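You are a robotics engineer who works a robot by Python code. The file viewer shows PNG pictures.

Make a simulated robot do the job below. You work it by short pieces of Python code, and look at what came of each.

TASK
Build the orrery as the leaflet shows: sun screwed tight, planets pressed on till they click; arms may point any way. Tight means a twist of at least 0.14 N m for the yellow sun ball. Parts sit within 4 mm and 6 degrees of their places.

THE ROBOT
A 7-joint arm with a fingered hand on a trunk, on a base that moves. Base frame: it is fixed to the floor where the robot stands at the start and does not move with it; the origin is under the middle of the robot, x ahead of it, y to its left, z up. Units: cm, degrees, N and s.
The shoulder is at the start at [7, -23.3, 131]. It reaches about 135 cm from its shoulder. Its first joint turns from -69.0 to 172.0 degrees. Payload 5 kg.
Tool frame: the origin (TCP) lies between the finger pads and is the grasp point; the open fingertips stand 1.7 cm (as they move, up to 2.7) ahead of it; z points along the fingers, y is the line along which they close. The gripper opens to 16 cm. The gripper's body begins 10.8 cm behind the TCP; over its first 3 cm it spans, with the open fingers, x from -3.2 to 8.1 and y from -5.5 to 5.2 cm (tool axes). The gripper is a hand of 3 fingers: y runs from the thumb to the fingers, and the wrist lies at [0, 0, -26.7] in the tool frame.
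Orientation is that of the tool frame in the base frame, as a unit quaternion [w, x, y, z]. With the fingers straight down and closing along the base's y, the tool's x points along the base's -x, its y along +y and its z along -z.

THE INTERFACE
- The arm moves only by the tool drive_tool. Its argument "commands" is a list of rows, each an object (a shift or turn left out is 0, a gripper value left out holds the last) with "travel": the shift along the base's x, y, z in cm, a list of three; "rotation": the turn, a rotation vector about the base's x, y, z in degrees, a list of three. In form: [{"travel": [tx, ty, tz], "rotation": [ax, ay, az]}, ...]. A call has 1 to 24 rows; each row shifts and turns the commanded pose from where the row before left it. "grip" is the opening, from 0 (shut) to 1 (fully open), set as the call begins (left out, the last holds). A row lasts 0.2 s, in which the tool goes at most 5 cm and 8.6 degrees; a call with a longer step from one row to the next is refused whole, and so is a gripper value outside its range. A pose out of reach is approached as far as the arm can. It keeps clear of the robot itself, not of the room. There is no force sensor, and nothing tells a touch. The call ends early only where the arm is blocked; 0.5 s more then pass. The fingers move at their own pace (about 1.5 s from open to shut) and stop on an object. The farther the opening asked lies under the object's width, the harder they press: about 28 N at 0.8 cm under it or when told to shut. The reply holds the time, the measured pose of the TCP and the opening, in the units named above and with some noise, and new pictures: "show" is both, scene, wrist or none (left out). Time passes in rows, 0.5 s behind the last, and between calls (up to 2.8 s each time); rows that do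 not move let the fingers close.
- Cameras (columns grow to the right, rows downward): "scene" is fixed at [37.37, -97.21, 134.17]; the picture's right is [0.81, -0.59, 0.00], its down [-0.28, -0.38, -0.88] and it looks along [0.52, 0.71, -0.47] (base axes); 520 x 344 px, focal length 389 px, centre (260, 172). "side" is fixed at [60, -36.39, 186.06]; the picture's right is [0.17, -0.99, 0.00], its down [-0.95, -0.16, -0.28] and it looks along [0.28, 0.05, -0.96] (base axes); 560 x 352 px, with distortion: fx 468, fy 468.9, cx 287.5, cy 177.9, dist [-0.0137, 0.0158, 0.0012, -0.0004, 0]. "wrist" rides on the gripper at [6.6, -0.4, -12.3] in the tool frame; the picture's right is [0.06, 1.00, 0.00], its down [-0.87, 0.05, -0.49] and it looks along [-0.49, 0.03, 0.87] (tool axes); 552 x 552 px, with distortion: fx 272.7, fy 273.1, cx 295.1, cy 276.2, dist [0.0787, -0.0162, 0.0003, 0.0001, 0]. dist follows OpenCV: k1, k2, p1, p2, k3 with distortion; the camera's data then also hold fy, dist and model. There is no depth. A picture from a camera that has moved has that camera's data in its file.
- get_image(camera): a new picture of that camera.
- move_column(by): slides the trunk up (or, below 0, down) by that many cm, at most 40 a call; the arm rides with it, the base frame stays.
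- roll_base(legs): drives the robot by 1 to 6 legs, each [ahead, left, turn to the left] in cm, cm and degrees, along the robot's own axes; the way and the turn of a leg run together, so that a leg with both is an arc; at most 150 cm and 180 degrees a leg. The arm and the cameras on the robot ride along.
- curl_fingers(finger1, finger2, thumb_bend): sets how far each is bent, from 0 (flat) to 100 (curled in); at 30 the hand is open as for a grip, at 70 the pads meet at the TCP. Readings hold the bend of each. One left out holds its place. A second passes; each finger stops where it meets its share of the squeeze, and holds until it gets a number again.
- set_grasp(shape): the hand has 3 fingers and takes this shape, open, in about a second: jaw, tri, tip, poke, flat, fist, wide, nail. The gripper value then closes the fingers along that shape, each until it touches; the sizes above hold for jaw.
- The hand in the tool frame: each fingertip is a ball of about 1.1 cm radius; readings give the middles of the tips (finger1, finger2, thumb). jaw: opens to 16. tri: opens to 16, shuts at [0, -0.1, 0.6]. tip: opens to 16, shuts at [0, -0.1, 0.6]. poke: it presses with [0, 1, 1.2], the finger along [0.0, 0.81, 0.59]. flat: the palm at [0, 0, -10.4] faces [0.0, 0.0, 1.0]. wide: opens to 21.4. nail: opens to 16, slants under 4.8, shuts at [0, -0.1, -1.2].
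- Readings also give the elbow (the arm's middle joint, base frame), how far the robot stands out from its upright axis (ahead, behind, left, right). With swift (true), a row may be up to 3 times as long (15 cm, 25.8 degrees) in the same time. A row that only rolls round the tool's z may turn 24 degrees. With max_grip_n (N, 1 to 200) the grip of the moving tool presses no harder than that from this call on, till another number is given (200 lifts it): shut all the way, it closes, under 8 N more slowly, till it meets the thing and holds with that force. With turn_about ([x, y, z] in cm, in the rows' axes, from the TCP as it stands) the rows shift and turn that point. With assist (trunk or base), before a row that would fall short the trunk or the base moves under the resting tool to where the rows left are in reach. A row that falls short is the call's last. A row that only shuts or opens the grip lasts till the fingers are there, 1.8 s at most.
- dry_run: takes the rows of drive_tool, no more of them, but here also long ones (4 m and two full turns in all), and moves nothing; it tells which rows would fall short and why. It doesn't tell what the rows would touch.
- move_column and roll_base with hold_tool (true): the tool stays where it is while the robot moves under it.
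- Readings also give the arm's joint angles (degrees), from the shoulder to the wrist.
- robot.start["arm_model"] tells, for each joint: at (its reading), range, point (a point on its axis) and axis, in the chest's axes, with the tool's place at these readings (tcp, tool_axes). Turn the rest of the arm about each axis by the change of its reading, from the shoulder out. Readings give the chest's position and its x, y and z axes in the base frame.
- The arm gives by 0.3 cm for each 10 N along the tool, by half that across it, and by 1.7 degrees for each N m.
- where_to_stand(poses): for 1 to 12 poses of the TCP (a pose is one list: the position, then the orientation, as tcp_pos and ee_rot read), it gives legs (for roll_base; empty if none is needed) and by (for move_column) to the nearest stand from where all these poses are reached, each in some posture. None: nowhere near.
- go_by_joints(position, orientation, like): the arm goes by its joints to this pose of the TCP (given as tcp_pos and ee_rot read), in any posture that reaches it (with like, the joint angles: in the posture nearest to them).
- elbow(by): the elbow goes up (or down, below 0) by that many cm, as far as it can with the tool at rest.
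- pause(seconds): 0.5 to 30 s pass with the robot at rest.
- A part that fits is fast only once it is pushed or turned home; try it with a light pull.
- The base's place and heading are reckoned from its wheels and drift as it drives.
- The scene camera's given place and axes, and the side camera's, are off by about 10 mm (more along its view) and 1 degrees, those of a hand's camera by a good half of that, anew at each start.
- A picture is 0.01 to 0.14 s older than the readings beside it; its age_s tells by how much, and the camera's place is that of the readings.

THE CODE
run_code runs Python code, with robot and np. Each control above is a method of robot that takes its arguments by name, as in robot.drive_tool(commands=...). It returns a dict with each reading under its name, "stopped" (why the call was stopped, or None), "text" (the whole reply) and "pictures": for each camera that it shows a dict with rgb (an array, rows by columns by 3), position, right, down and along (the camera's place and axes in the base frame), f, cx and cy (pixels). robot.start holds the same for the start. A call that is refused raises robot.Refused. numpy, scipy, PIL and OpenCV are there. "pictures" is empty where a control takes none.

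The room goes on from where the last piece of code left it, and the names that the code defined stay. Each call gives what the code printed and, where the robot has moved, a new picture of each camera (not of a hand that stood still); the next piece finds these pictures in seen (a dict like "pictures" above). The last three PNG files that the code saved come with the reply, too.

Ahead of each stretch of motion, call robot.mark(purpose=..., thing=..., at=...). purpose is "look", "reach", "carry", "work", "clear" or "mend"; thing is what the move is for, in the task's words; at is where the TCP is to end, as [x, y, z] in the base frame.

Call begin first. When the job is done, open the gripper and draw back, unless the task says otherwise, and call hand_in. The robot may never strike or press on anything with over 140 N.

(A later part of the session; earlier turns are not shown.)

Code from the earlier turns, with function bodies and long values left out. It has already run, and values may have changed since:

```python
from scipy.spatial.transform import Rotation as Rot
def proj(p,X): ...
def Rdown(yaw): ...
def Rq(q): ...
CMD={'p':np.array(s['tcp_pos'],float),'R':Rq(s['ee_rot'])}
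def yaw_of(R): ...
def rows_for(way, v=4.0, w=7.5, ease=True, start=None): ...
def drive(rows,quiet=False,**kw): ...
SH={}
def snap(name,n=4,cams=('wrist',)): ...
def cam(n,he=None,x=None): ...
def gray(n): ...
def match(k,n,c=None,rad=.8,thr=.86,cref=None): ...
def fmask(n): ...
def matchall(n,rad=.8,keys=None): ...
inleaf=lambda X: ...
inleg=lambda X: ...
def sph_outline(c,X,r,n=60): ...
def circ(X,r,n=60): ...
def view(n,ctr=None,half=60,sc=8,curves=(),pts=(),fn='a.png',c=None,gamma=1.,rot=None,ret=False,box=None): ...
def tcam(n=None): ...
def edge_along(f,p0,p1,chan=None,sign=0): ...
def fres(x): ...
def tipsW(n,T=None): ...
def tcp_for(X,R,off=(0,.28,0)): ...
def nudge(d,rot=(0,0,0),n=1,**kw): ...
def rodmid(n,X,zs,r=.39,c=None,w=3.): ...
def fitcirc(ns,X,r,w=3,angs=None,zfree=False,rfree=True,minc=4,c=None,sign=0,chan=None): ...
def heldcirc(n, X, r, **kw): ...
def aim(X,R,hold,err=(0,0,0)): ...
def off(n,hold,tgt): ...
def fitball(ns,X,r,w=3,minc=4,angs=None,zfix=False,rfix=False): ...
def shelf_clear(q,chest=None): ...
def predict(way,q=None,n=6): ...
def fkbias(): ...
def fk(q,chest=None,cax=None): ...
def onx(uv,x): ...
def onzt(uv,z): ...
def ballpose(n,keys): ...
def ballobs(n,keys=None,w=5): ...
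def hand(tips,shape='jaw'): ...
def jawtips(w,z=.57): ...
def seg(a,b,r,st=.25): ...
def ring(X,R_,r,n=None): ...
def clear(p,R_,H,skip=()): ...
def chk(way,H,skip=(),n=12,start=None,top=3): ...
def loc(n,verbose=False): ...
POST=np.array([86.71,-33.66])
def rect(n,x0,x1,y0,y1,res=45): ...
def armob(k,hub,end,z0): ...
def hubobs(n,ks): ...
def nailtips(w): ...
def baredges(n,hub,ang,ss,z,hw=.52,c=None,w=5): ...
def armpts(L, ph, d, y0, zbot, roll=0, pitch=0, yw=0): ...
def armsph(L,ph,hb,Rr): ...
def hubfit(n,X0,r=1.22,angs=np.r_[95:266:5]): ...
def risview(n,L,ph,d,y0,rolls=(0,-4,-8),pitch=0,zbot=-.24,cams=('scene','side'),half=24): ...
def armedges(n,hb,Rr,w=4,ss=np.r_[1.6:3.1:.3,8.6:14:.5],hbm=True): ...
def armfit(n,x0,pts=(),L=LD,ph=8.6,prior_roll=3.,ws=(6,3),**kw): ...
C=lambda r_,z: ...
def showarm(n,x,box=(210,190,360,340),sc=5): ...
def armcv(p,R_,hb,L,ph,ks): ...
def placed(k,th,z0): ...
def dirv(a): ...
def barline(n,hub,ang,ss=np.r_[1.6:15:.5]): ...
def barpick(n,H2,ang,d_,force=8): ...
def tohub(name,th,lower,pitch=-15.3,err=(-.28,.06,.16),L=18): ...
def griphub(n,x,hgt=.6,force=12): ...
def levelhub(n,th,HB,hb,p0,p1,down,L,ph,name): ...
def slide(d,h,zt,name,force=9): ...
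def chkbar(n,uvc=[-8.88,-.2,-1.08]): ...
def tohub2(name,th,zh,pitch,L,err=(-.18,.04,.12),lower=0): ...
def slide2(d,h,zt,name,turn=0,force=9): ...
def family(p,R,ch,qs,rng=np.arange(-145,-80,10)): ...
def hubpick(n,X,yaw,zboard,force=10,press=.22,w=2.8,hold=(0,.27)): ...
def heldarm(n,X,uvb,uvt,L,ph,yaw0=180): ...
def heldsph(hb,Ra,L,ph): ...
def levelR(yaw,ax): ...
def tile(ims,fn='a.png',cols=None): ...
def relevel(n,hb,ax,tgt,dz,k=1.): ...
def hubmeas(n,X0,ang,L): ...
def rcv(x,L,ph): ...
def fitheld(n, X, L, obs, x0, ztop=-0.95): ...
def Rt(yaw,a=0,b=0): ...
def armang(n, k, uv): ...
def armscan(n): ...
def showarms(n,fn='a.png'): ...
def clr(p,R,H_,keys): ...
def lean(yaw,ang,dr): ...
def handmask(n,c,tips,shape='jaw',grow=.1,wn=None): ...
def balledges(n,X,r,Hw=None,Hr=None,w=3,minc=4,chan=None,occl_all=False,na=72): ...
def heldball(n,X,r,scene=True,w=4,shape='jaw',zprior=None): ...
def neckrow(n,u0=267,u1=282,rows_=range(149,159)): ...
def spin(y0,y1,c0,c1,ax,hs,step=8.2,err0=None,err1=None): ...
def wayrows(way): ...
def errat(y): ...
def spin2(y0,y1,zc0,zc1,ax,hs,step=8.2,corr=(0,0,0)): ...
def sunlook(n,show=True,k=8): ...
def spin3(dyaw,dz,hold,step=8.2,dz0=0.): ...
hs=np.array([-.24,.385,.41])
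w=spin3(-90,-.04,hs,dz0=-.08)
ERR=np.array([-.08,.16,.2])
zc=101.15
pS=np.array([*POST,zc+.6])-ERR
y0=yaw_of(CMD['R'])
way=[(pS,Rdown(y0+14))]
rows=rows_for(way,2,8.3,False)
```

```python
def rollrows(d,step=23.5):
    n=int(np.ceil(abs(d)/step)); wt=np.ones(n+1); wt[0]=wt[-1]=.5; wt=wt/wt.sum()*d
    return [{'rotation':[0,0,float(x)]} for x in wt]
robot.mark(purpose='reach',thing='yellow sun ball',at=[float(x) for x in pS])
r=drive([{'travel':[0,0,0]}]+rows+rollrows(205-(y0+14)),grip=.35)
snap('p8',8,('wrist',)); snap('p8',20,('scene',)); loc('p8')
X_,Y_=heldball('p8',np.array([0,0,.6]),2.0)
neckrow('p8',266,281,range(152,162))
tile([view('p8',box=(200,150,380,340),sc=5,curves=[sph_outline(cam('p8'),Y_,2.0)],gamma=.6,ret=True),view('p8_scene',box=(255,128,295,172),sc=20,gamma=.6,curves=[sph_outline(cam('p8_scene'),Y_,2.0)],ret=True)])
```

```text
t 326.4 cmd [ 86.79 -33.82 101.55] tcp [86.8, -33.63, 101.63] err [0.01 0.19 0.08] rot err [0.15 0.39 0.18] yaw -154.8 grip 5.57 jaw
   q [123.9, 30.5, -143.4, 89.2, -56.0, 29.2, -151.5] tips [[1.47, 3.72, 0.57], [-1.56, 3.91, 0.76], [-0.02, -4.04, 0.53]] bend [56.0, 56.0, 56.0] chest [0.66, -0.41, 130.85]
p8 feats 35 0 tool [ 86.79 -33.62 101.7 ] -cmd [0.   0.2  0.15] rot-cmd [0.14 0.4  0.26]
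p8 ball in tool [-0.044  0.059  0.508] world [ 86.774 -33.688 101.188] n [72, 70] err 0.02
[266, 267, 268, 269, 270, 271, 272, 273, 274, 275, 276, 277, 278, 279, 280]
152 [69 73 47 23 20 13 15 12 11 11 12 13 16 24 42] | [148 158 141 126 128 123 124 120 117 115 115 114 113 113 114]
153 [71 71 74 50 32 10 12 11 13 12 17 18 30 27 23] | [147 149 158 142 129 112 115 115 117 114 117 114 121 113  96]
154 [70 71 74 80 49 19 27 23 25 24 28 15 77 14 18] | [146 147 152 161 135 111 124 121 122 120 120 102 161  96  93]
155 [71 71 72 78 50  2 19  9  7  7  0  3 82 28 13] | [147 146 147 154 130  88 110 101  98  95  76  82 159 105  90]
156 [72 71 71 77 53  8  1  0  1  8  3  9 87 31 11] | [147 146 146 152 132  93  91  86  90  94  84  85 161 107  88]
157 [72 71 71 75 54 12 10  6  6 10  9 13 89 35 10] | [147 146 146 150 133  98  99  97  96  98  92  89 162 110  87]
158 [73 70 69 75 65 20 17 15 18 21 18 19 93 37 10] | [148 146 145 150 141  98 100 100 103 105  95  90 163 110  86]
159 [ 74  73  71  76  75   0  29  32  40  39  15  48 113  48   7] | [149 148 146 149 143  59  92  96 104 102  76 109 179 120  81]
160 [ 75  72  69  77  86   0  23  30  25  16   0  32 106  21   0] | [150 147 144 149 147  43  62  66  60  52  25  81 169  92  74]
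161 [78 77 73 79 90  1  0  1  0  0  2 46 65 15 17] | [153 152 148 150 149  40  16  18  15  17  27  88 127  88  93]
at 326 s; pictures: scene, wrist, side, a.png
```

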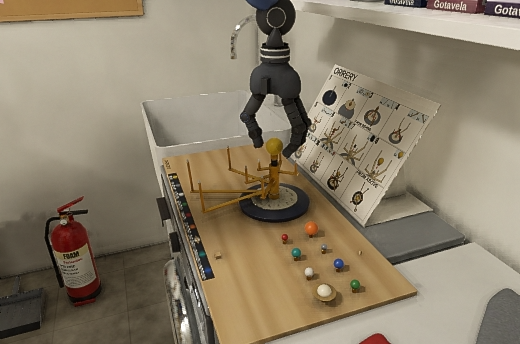

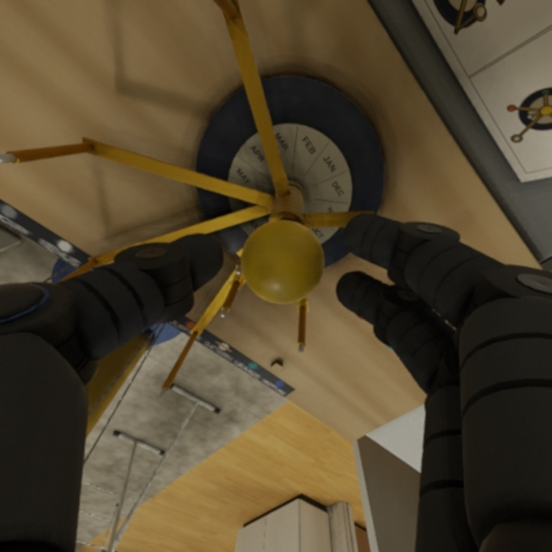

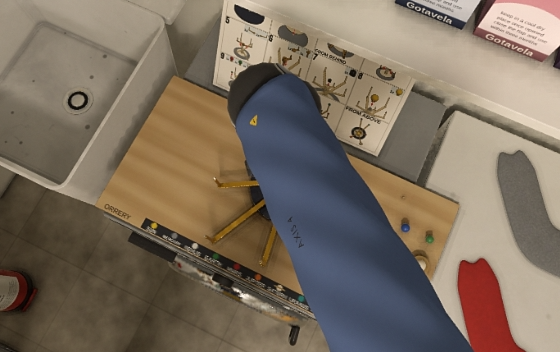

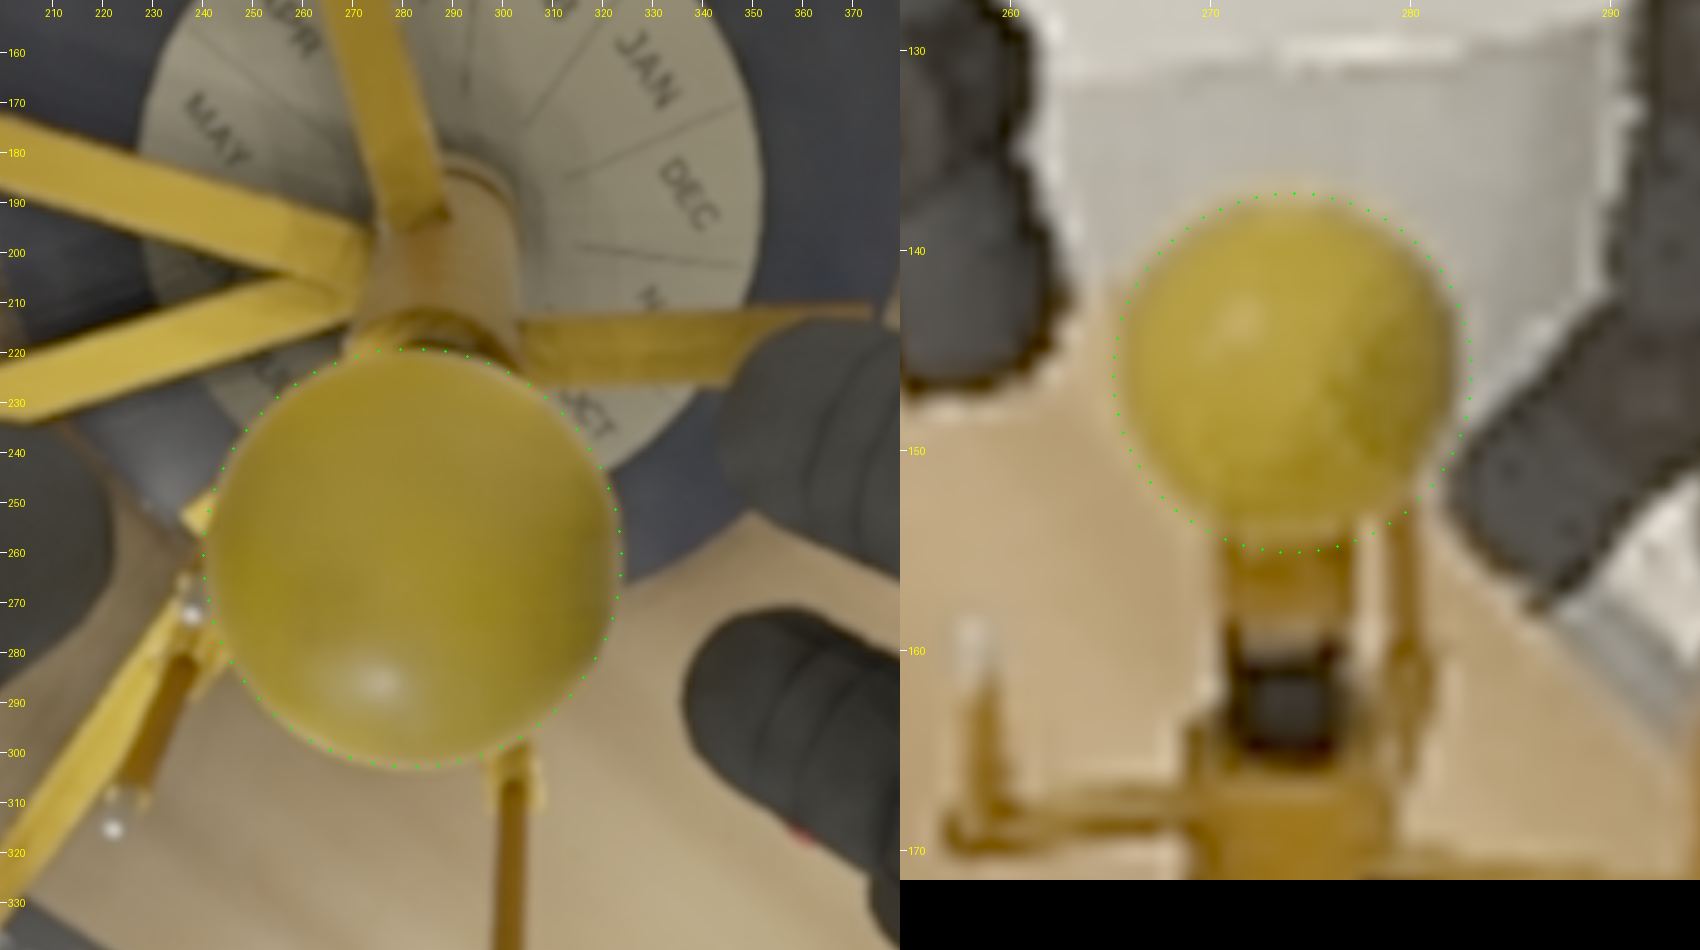

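```python
robot.mark(purpose='work',thing='yellow sun ball',at=[float(x) for x in CMD['p']+[0,0,-.1]])
r=drive([{'travel':[0,0,0]}]*3+[{'travel':[0,0,-.12]}]+rollrows(-325,21),grip=0,max_grip_n=8)
def sunz(n):
    snap(n,8,('wrist',)); snap(n,20,('scene',)); loc(n)
    X_,Y_=heldball(n,np.array([0,0,.6]),2.0)
    neckrow(n,266,281,range(154,163))
    tile([view(n,box=(200,150,380,340),sc=5,curves=[sph_outline(cam(n),Y_,2.0)],gamma=.6,ret=True),view(n+'_scene',box=(255,128,295,172),sc=20,gamma=.6,curves=[sph_outline(cam(n+'_scene'),Y_,2.0)],ret=True)])
    return X_,Y_
X_,Y_=sunz('p9')
```

```text
t 331.9 cmd [ 86.79 -33.82 101.43] tcp [86.63, -33.55, 101.63] err [-0.16  0.27  0.2 ] rot err [-0.27  0.24  0.26] yaw -119.7 grip 2.99 jaw
   q [110.7, 38.7, -116.9, 85.6, -78.0, 16.7, 164.6] tips [[1.48, 2.51, 0.58], [-1.48, 2.45, 0.59], [-0.01, -2.79, 0.49]] bend [63.0, 63.0, 62.0] chest [0.49, -0.45, 130.71]
p9 feats 17 6 tool [ 86.7  -33.56 101.65] -cmd [-0.09  0.26  0.22] rot-cmd [-0.38  0.28  0.31]
p9 ball in tool [-0.046  0.126  0.496] world [ 86.78  -33.664 101.15 ] n [42, 51] err 0.014
[266, 267, 268, 269, 270, 271, 272, 273, 274, 275, 276, 277, 278, 279, 280]
154 [69 70 70 68 49 34 25 17 13 30 34 35 58 17 10] | [144 146 152 158 150 145 142 135 128 139 137 129 145 100  84]
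155 [69 69 71 73 34 30  0 71 16  1 21  0 73 32  7] | [145 144 147 153 121 125  88 176 118  97 111  79 152 111  83]
156 [71 71 70 76 41  0  0  0  0  0  2  9 79 34  4] | [146 146 145 152 121  83  84  93  85  85  86  86 154 111  82]
157 [71 70 70 75 45  7 10  4  4  9  8 14 82 39  5] | [146 145 145 151 123  91 100  96  97  99  92  92 156 114  81]
158 [73 71 67 74 50 13 18 15 15 19 15 17 86 41  4] | [148 146 142 149 126  93 101 101 103 106  97  92 159 116  79]
159 [ 75  73  71  74  73  13  22  42  35  37  27  31 106  47   0] | [149 148 146 148 142  79  86 106 101 105  94  97 175 120  73]
160 [ 74  74  72  77  84   0  32 138  77  21   0  27 102  24   0] | [148 149 147 149 146  44  69 171 111  59  30  80 167  97  71]
161 [79 76 74 79 89  4  2 34 14  2  1 42 61 18  9] | [153 151 149 150 148  42  22  48  28  19  28  86 124  92  85]
162 [ 82  79  77  83 108  15   9  17  17  16   8  31  43  24  19] | [155 153 151 154 165  50  25  26  25  26  26  69 104 100  97]
at 332 s; pictures: scene, wrist, side, a.png
```

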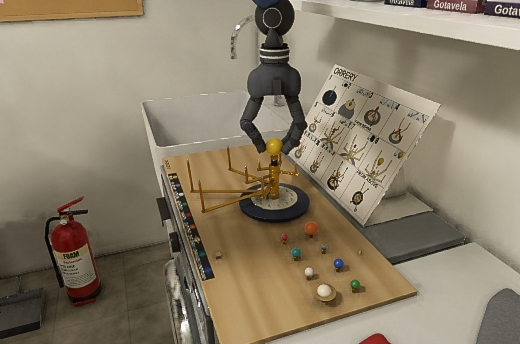

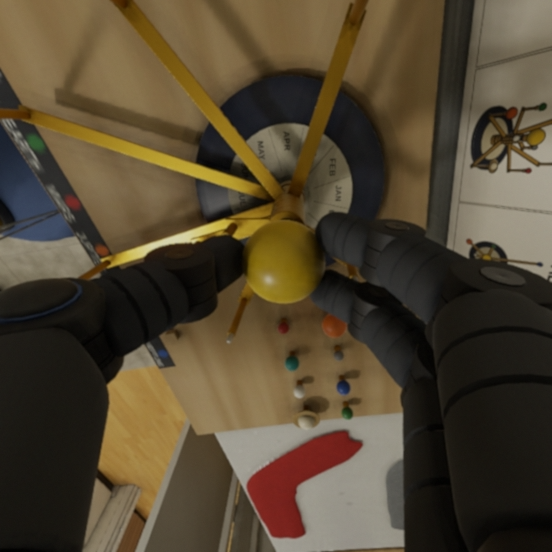

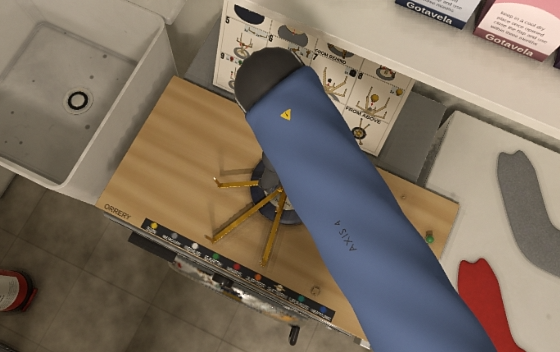

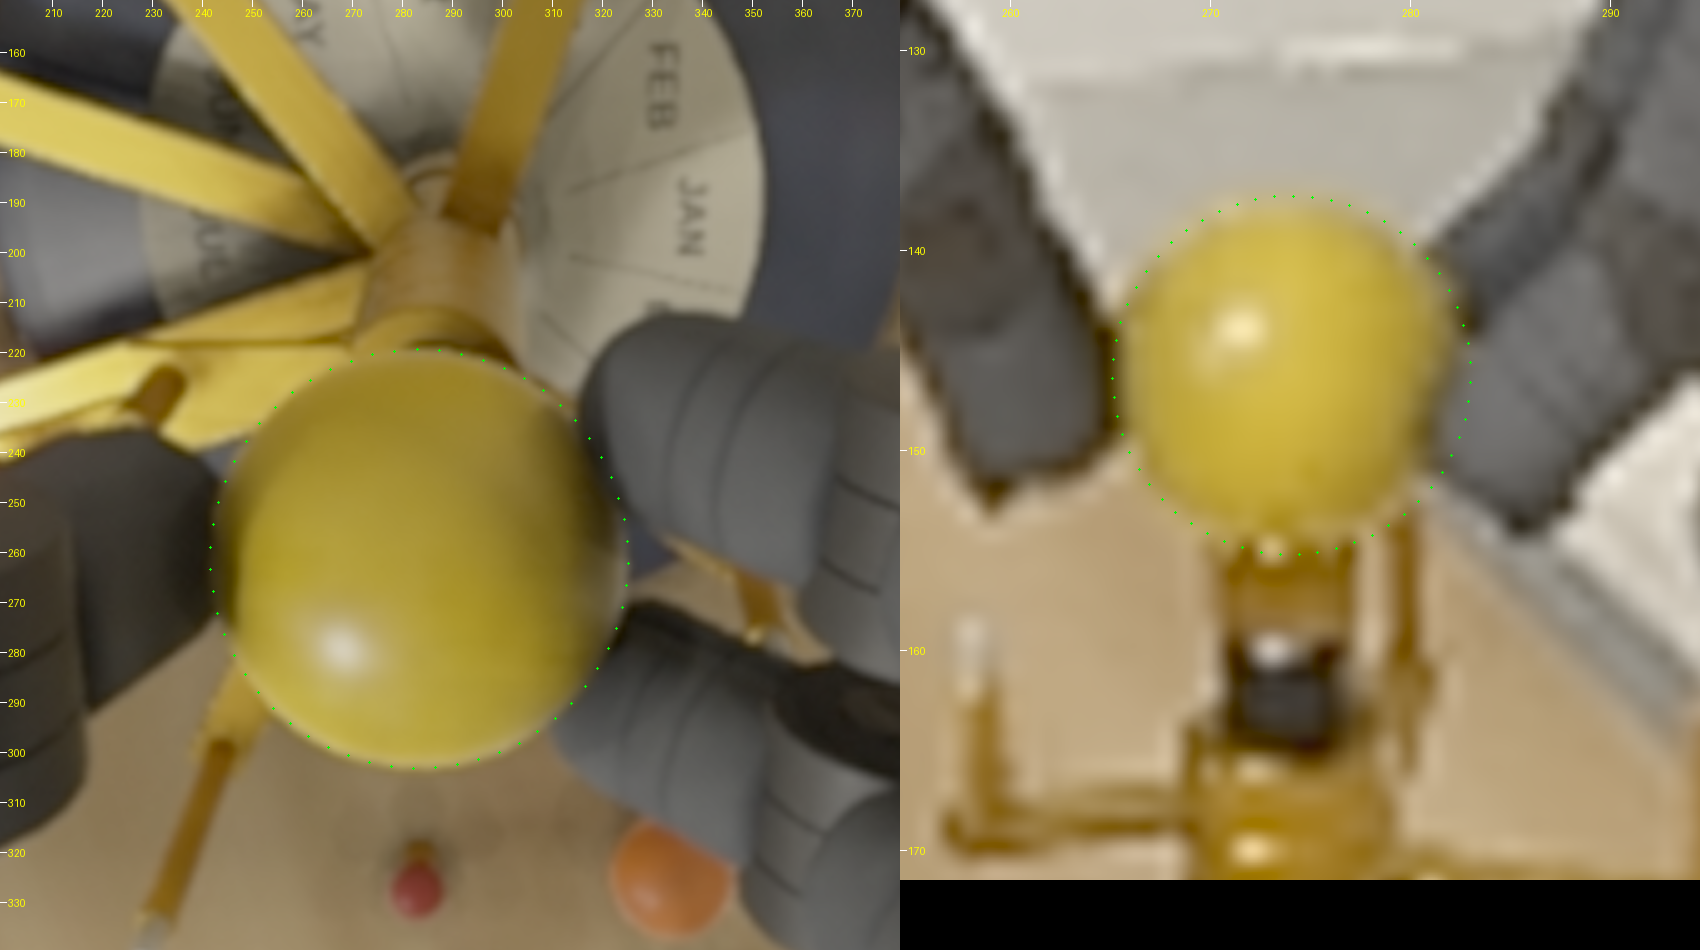

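```python
def topedge(n):
    f=SH[n+'_scene']['f32']; b=f[133:142,272:277,2].mean(1); bg=b[:2].mean(); fg=b[-2:].mean()
    return 132.5+np.sum((b-fg)/(bg-fg)), b.round()
for n in ('p8','p9'): print(n,topedge(n))
c=cam('p9_scene')
for z in (96.75,98,98.25): print(z,proj(c,circ([*POST,z],.77,60))[:,1].max().round(2))
```

```text
p8 (np.float32(137.50414), array([124., 126., 124., 117., 101.,  53.,  32.,  25.,  27.], dtype=float32))
p9 (np.float32(137.7101), array([126., 127., 126., 122., 105.,  71.,  42.,  34.,  35.], dtype=float32))
96.75 165.52
98 160.55
98.25 159.55
at 332 s; pictures: none, as the robot has not moved
```

```python
def stroke(n,dz=-.07,F=8,ang=325):
    robot.mark(purpose='reach',thing='yellow sun ball',at=[float(x) for x in CMD['p']])
    drive([{'travel':[0,0,0]}]+rollrows(ang,23.9),grip=.35,quiet=True)
    snap(n+'a',4,('wrist',)); snap(n+'a',20,('scene',)); print('before',topedge(n+'a')[0])
    robot.mark(purpose='work',thing='yellow sun ball',at=[float(x) for x in CMD['p']+[0,0,dz]])
    drive([{'travel':[0,0,0]},{'travel':[0,0,dz]}]+rollrows(-ang,21),grip=0,max_grip_n=F)
    X_,Y_=sunz(n); print('after',topedge(n)[0])
stroke('p10')
```

```text
before 137.7311
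t 341.9 cmd [ 86.79 -33.82 101.36] tcp [86.72, -33.64, 101.54] err [-0.07  0.18  0.18] rot err [-0.21  0.14  0.41] yaw -119.6 grip 3.19 jaw
   q [110.5, 38.8, -117.0, 85.9, -77.6, 16.3, 164.7] tips [[1.49, 2.38, 0.59], [-1.58, 2.32, 0.7], [0.02, -2.95, 0.36]] bend [63.0, 63.0, 61.0] chest [0.68, -0.56, 131.17]
p10 feats 17 6 tool [ 86.72 -33.58 101.55] -cmd [-0.07  0.24  0.19] rot-cmd [-0.37  0.1   0.37]
p10 ball in tool [-0.054  0.082  0.481] world [ 86.766 -33.671 101.072] n [43, 52] err 0.018
[266, 267, 268, 269, 270, 271, 272, 273, 274, 275, 276, 277, 278, 279, 280]
154 [70 69 66 61 49 37 24 19 19 22 23 29 47 36  8] | [146 147 150 156 154 150 141 136 132 130 125 124 135 117  79]
155 [69 69 70 72 40  0 11 11 14 17  9 15 72 24  3] | [145 144 147 154 129  76 115 117 115 114 100 100 152 100  75]
156 [71 71 70 75 48  0 39 28  0  0  0 13 80 35  3] | [146 146 146 152 130  91 137 127  95  89  84  93 156 109  76]
157 [71 70 70 74 49  7  3  0  0  5  5 16 84 37  4] | [146 145 146 150 130  97  99  96  94  96  90  95 159 110  76]
158 [73 70 67 73 52 15 13 10 10 15 12 18 87 39  4] | [148 146 142 149 130 101 104 103 102 105  97  96 161 112  76]
159 [ 74  72  71  75  65  19  30  33  28  32  32  41 108  44   0] | [149 147 146 148 138  92 104 108 104 108 105 111 178 116  70]
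160 [ 76  74  72  78  82   0  11  91  40  19   0  27 105  22   0] | [150 149 146 151 148  47  57 136  86  68  36  83 171  94  63]
161 [79 76 75 78 89  4  0 21  4  0  0 44 59 25  6] | [153 151 149 150 149  45  24  41  26  22  30  88 122  99  81]
162 [ 82  79  77  84 109  15  10  16  16  15   6  26  37  24  18] | [156 153 151 154 166  49  27  26  26  27  26  63  97  98  95]
after 137.94913
at 342 s; pictures: scene, wrist, side, a.png
```

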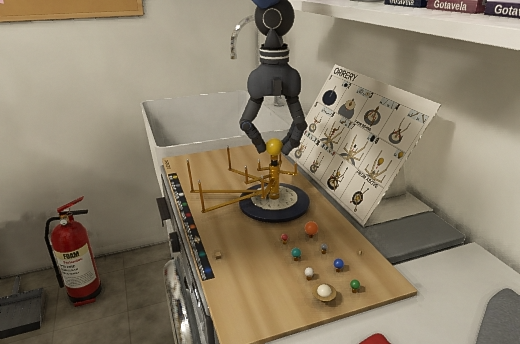

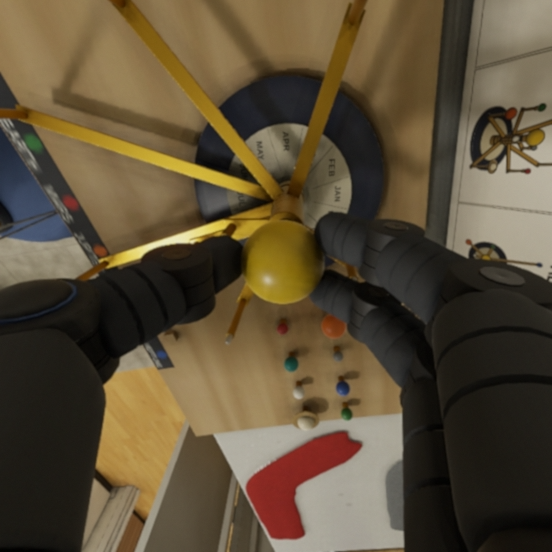

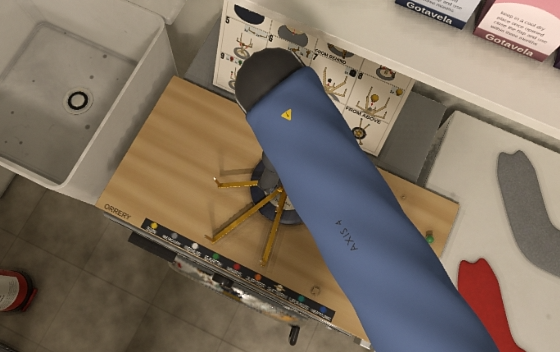

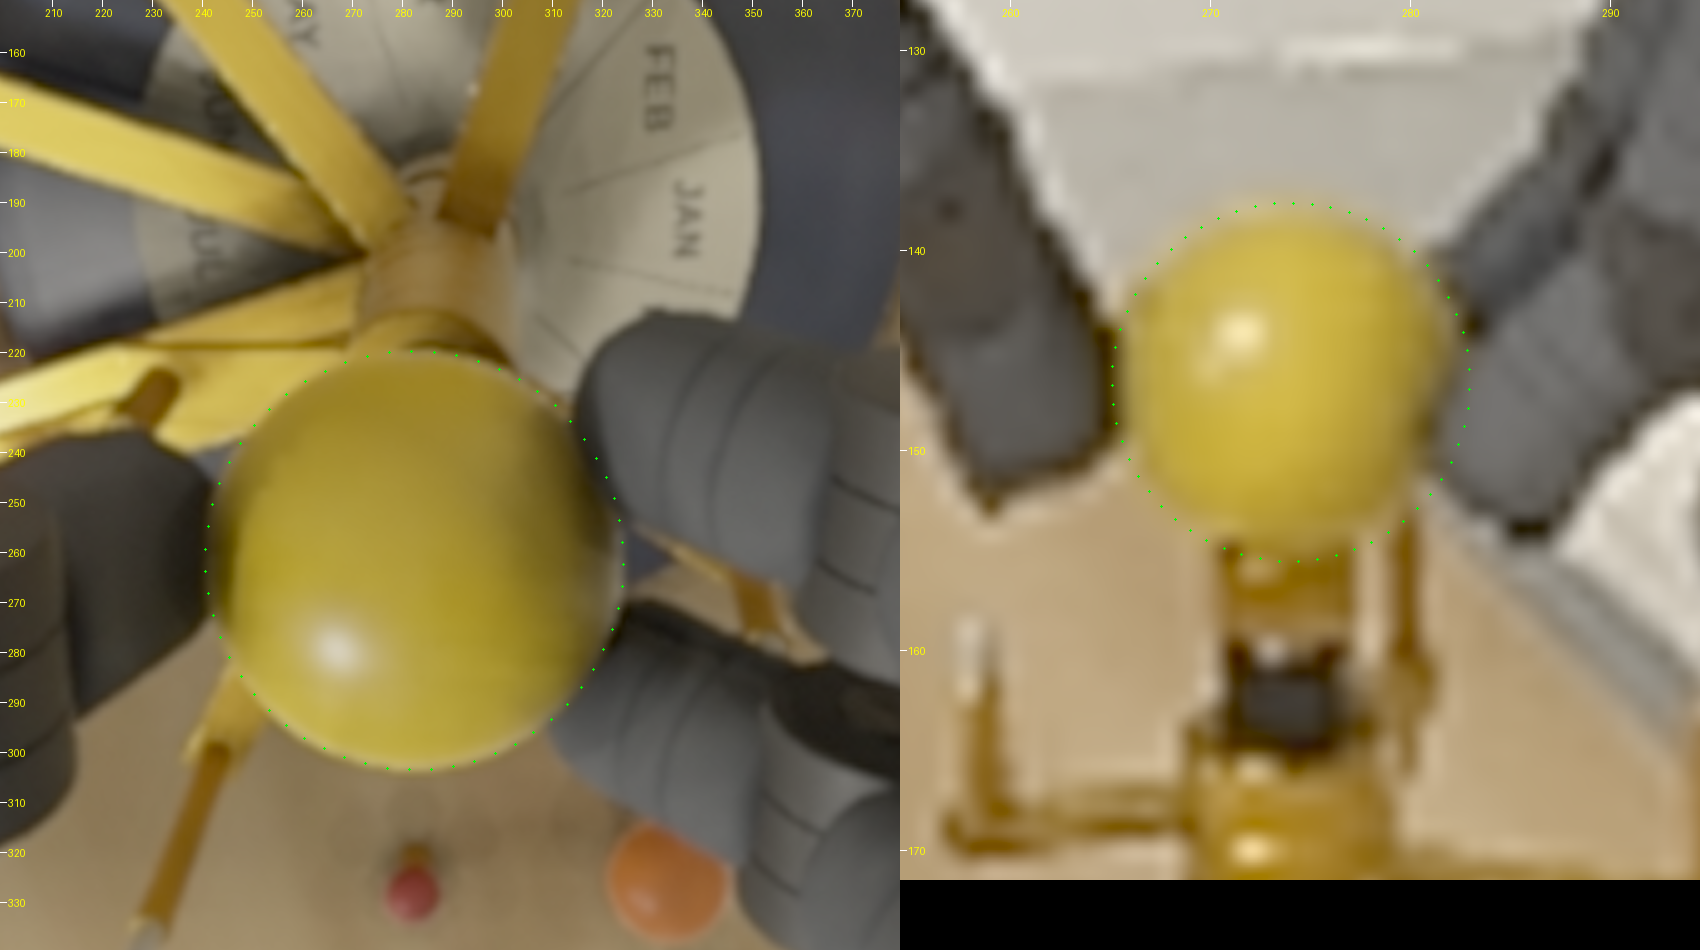

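```python
stroke('p11')
```

```text
before 137.97272
t 352.1 cmd [ 86.79 -33.82 101.29] tcp [86.61, -33.63, 101.41] err [-0.18  0.19  0.12] rot err [-0.13  0.45  0.41] yaw -119.6 grip 3.24 jaw
   q [110.6, 38.8, -117.0, 85.7, -77.8, 16.7, 164.5] tips [[1.53, 2.47, 0.57], [-1.47, 2.45, 0.58], [0.01, -2.9, 0.43]] bend [63.0, 63.0, 61.0] chest [0.77, -0.6, 130.93]
p11 feats 18 6 tool [ 86.69 -33.61 101.47] -cmd [-0.1   0.21  0.18] rot-cmd [-0.23  0.37  0.37]
p11 ball in tool [-0.021  0.096  0.484] world [ 86.763 -33.679 100.989] n [45, 53] err 0.015
[266, 267, 268, 269, 270, 271, 272, 273, 274, 275, 276, 277, 278, 279, 280]
154 [70 69 65 55 33 25 24 20 20 21 20 19 37 36 12] | [145 147 151 153 143 144 147 143 139 134 126 116 126 118  85]
155 [69 69 70 69 39 26 24 22 21 28 30 26 67 12  8] | [144 145 148 154 132 131 137 137 131 130 126 115 149  90  81]
156 [71 71 70 73 41  4 25 82 19  0  0 18 77 27  7] | [146 146 146 151 125  99 130 189 121  90  91 102 155 101  81]
157 [70 70 70 74 46  5  0  0  0  0  8 21 80 34  7] | [145 145 145 150 127  95  94  95  86  93  98 104 157 108  80]
158 [73 71 68 73 50 12  9  4  6 13 13 25 85 36  8] | [148 146 142 149 130  99 102 100 102 108 104 107 161 110  81]
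159 [74 73 71 73 67 27 25 23 23 26 29 37 96 40  3] | [148 147 146 148 142 104 107 111 113 114 111 112 169 112  75]
160 [74 75 72 76 78  0  0 40 39 24  6 19 99 20  0] | [148 149 146 149 145  57  54 103 106  89  67  81 167  93  69]
161 [79 77 75 78 87  3  0  7  3  0  0 39 62 20 16] | [153 151 149 150 147  45  26  40  38  27  32  87 127  96  94]
162 [ 82  79  77  83 108  16   8  15  14  12   4  25  35  34  20] | [156 153 151 154 165  50  27  29  29  28  26  64  97 111 100]
after 138.21207
at 352 s; pictures: scene, wrist, side, a.png
```

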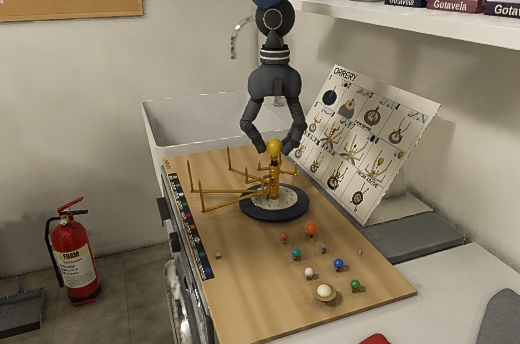

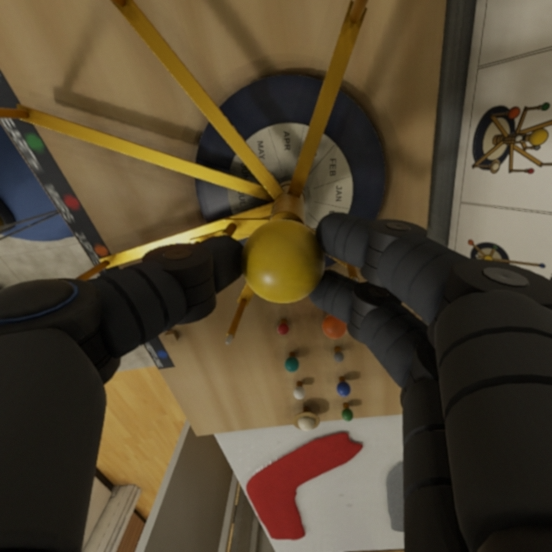

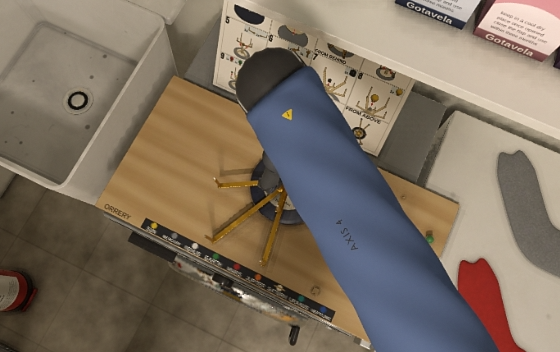

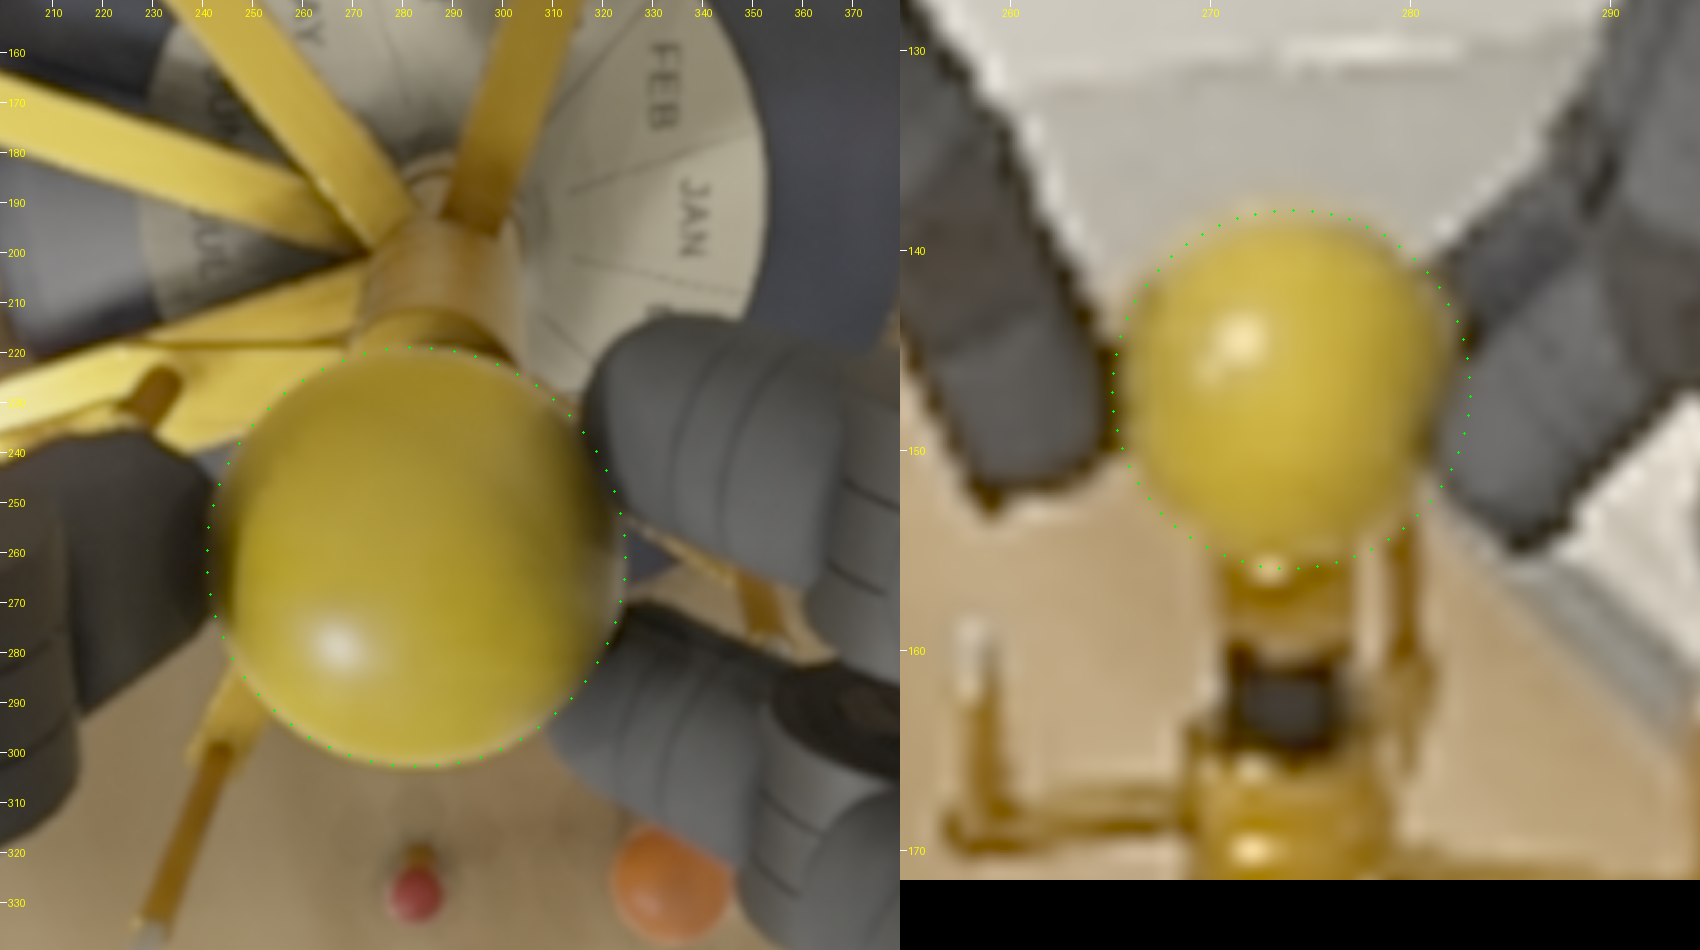

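```python
stroke('p12')
```

```text
before 138.24626
t 362.4 cmd [ 86.79 -33.82 101.22] tcp [86.66, -33.59, 101.37] err [-0.13  0.23  0.15] rot err [-0.21  0.14  0.26] yaw -119.7 grip 3.15 jaw
   q [110.8, 38.7, -117.3, 85.9, -77.5, 16.6, 164.8] tips [[1.48, 2.33, 0.61], [-1.51, 2.37, 0.59], [-0.01, -2.97, 0.45]] bend [63.0, 63.0, 61.0] chest [0.73, -0.6, 130.87]
p12 feats 18 6 tool [ 86.77 -33.59 101.46] -cmd [-0.02  0.23  0.24] rot-cmd [-0.34  0.16  0.24]
p12 ball in tool [-0.065  0.039  0.528] world [ 86.767 -33.669 100.93 ] n [43, 52] err 0.016
[266, 267, 268, 269, 270, 271, 272, 273, 274, 275, 276, 277, 278, 279, 280]
154 [68 64 60 52 34 25 21 20 20 19 17 21 26 36 14] | [145 147 155 163 158 157 157 155 152 144 134 126 121 120  87]
155 [69 67 65 63 54 38 30 24 26 30 32 42 61 13  9] | [145 144 148 154 157 154 153 147 144 143 136 136 146  94  85]
156 [71 70 70 70 34  0 54  9 25 19  8  4 70 18  7] | [146 145 147 150 122  99 161 116 128 117  99  87 148  94  83]
157 [70 70 70 74 42  0  0  0  0  0  0 10 79 30  7] | [145 145 146 150 124  90  95  87  88  88  83  88 154 105  82]
158 [72 71 68 74 47  7  7  3  2  6  6 15 84 37  8] | [147 146 143 150 128  96 102 100  98  99  93  93 158 111  82]
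159 [74 73 72 72 52 16 19 16 14 18 19 20 89 39  4] | [148 148 147 147 128  98 108 110 108 109 102  95 161 112  77]
160 [74 75 73 77 77  0 28 38 37 40 15 37 94 20  0] | [148 149 148 150 146  57  98 112 112 112  81 102 163  94  68]
161 [79 76 75 79 88  0  0  5  0  0  0 34 54 23 14] | [153 151 149 151 149  46  34  46  42  36  33  85 121  99  91]
162 [82 79 77 85 96 10  5 12 11  9  1 25 43 33 18] | [155 153 151 155 153  46  27  29  28  27  25  65 106 111  97]
after 138.4614
at 362 s; pictures: scene, wrist, side, a.png
```

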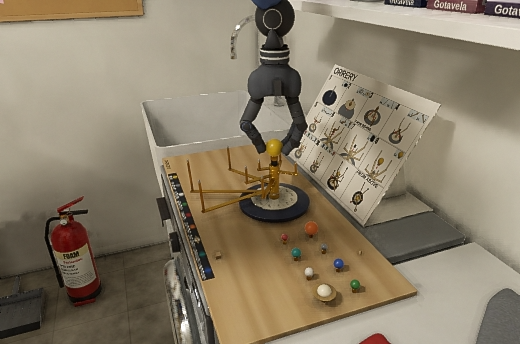

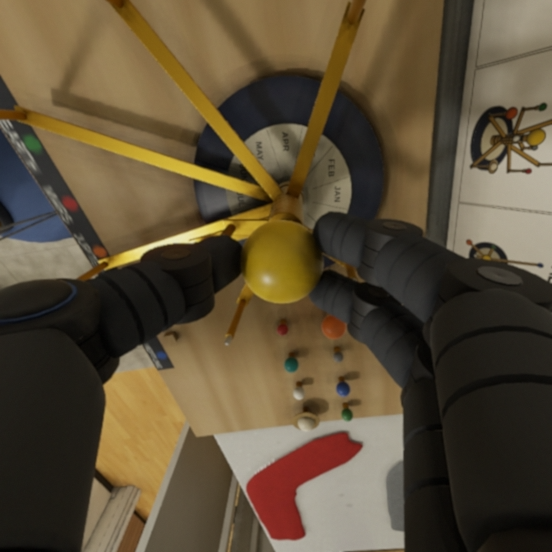

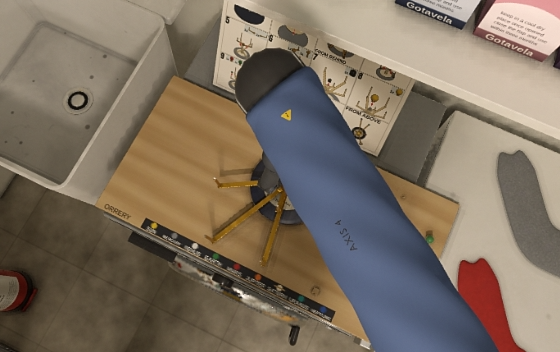

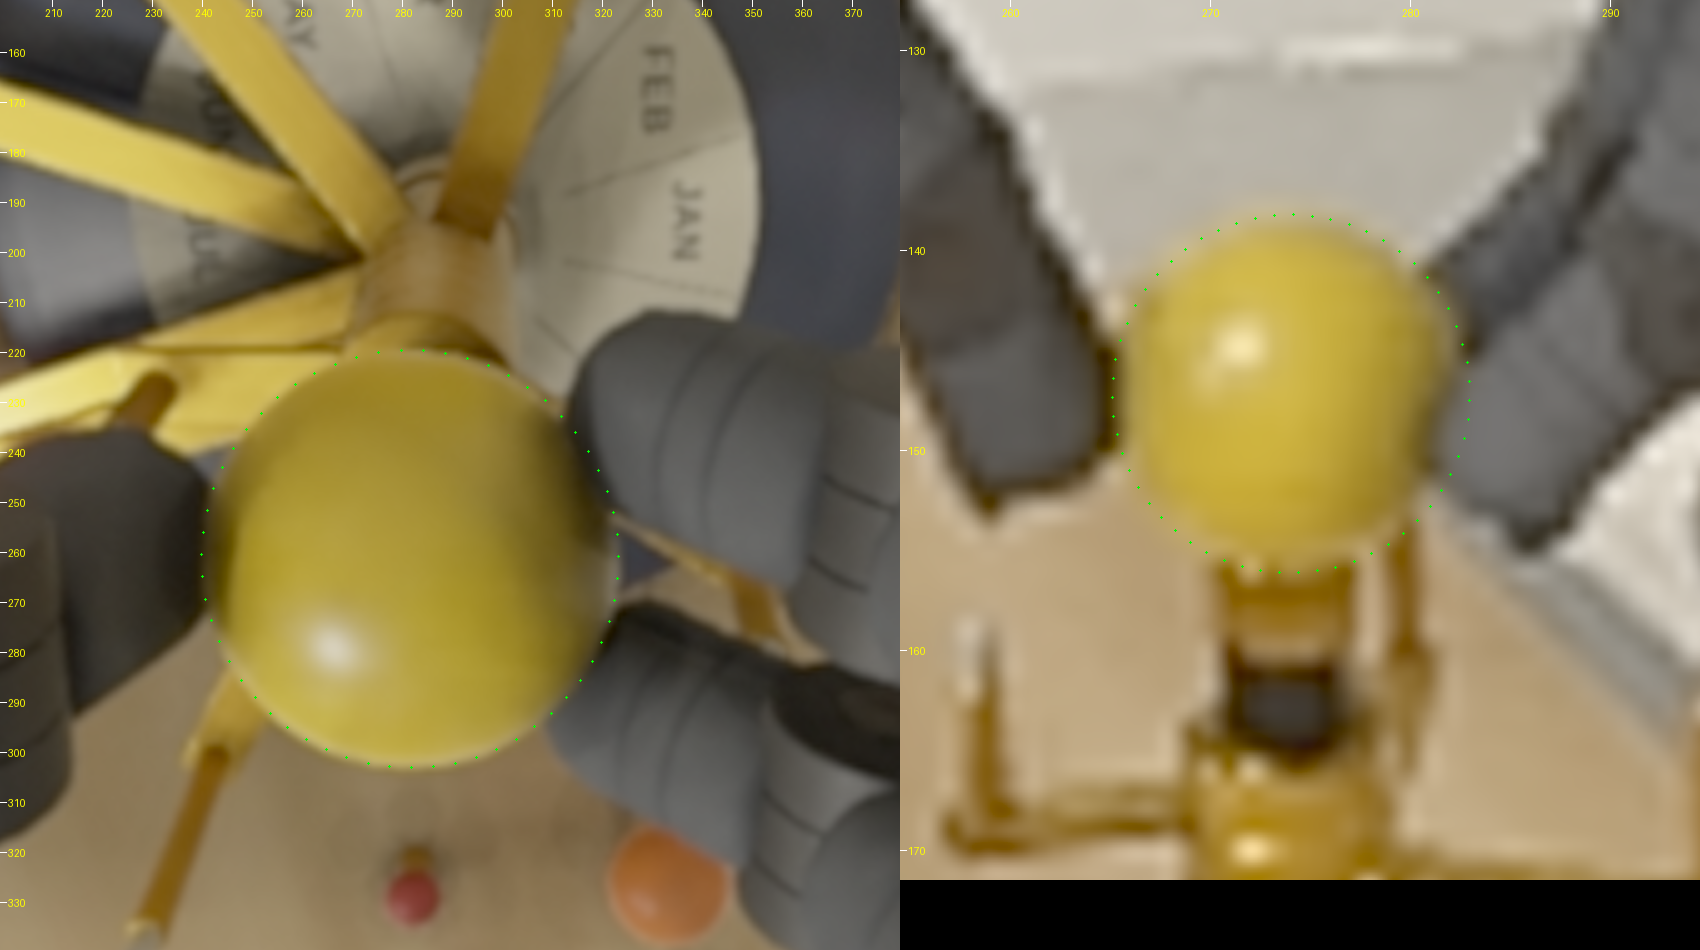

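```python
def yawlag(k=16):
    # mean yaw lag of the hand from the wrist camera's reported axes
    v=[]
    for i in range(k):
        r=robot.get_image(camera='wrist'); q=r['pictures']['wrist']
        if 'ee_rot' in r: v.append(np.degrees((Rq(r['ee_rot'])*CMD['R'].inv()).as_rotvec()))
    return (np.mean(v,0).round(2),np.std(v,0).round(2)) if v else None
print('free',yawlag())
robot.mark(purpose='reach',thing='yellow sun ball',at=[float(x) for x in CMD['p']])
drive([{'travel':[0,0,0]}]+rollrows(325,23.9),grip=.35,quiet=True)
snap('p13a',4,('wrist',)); snap('p13a',20,('scene',)); print('before',topedge('p13a')[0],yawlag())
robot.mark(purpose='work',thing='yellow sun ball',at=[float(x) for x in CMD['p']+[0,0,-.04]])
drive([{'travel':[0,0,0]},{'travel':[0,0,-.04]}]+rollrows(-120,18),grip=0,max_grip_n=8)
print(yawlag()); X_,Y_=sunz('p13'); print(topedge('p13')[0])
```

```text
free None
before 138.53395 None
t 370.8 cmd [ 86.79 -33.82 101.18] tcp [86.7, -33.51, 101.22] err [-0.09  0.31  0.04] rot err [ 0.4  -0.1   0.54] yaw 85.5 grip 3.17 jaw
   q [113.0, 38.2, -121.6, 86.6, -73.7, 18.7, -39.3] tips [[1.59, 2.42, 0.6], [-1.52, 2.4, 0.58], [-0.01, -2.93, 0.48]] bend [63.0, 63.0, 61.0] chest [0.65, -0.49, 130.89]
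None
p13 feats 20 0 tool [ 86.75 -33.64 101.29] -cmd [-0.04  0.18  0.11] rot-cmd [ 0.52 -0.07  0.56]
p13 ball in tool [-0.028  0.035  0.46 ] world [ 86.722 -33.603 100.832] n [45, 46] err 0.017
[266, 267, 268, 269, 270, 271, 272, 273, 274, 275, 276, 277, 278, 279, 280]
154 [26 25 29 29 30 30 22  6 21 19 19 27 29 61 36] | [ 36  32  36  35  36  37  37  40  82  98 105 115 114 143 111]
155 [12 25 30 29 29 25 15 15 39 30 25 37 63 15 12] | [ 30  35  37  36  36  37  38  60 106 111 110 120 143  95  89]
156 [10 13 25 27 24 16 12 40 22 16 10  9 72 20 12] | [ 42  32  37  38  38  40  52  99  96  97  92  88 149  97  90]
157 [28 10  6 14 11 21 19  3  0  0  9 14 78 29 12] | [ 77  44  31  36  39  64  80  76  79  84  93  93 153 106  89]
158 [90 87 29  1  0 27  8  0  5  8 10 17 82 36 12] | [155 142  75  42  43  90  85  80  93  98  97  98 157 113  89]
159 [78 84 91 83 38 19 15 14 16 16 16 21 88 37 10] | [151 153 155 143 101  90  96 101 107 106 101  99 162 113  85]
160 [74 75 78 83 82  1 21 37 36 37 28 36 93 18  0] | [149 150 150 152 148  65  88 109 112 110  97 103 164  94  76]
161 [78 77 75 80 88  0  0  0  0  0  0 32 55 19 15] | [153 152 149 151 150  44  24  35  36  32  36  85 122  97  94]
162 [83 79 78 84 96  6  0  2  5  4  1 37 40 32 14] | [157 153 152 154 154  44  19  23  25  24  27  79 104 110  94]
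138.6435
at 371 s; pictures: scene, wrist, side, a.png
```

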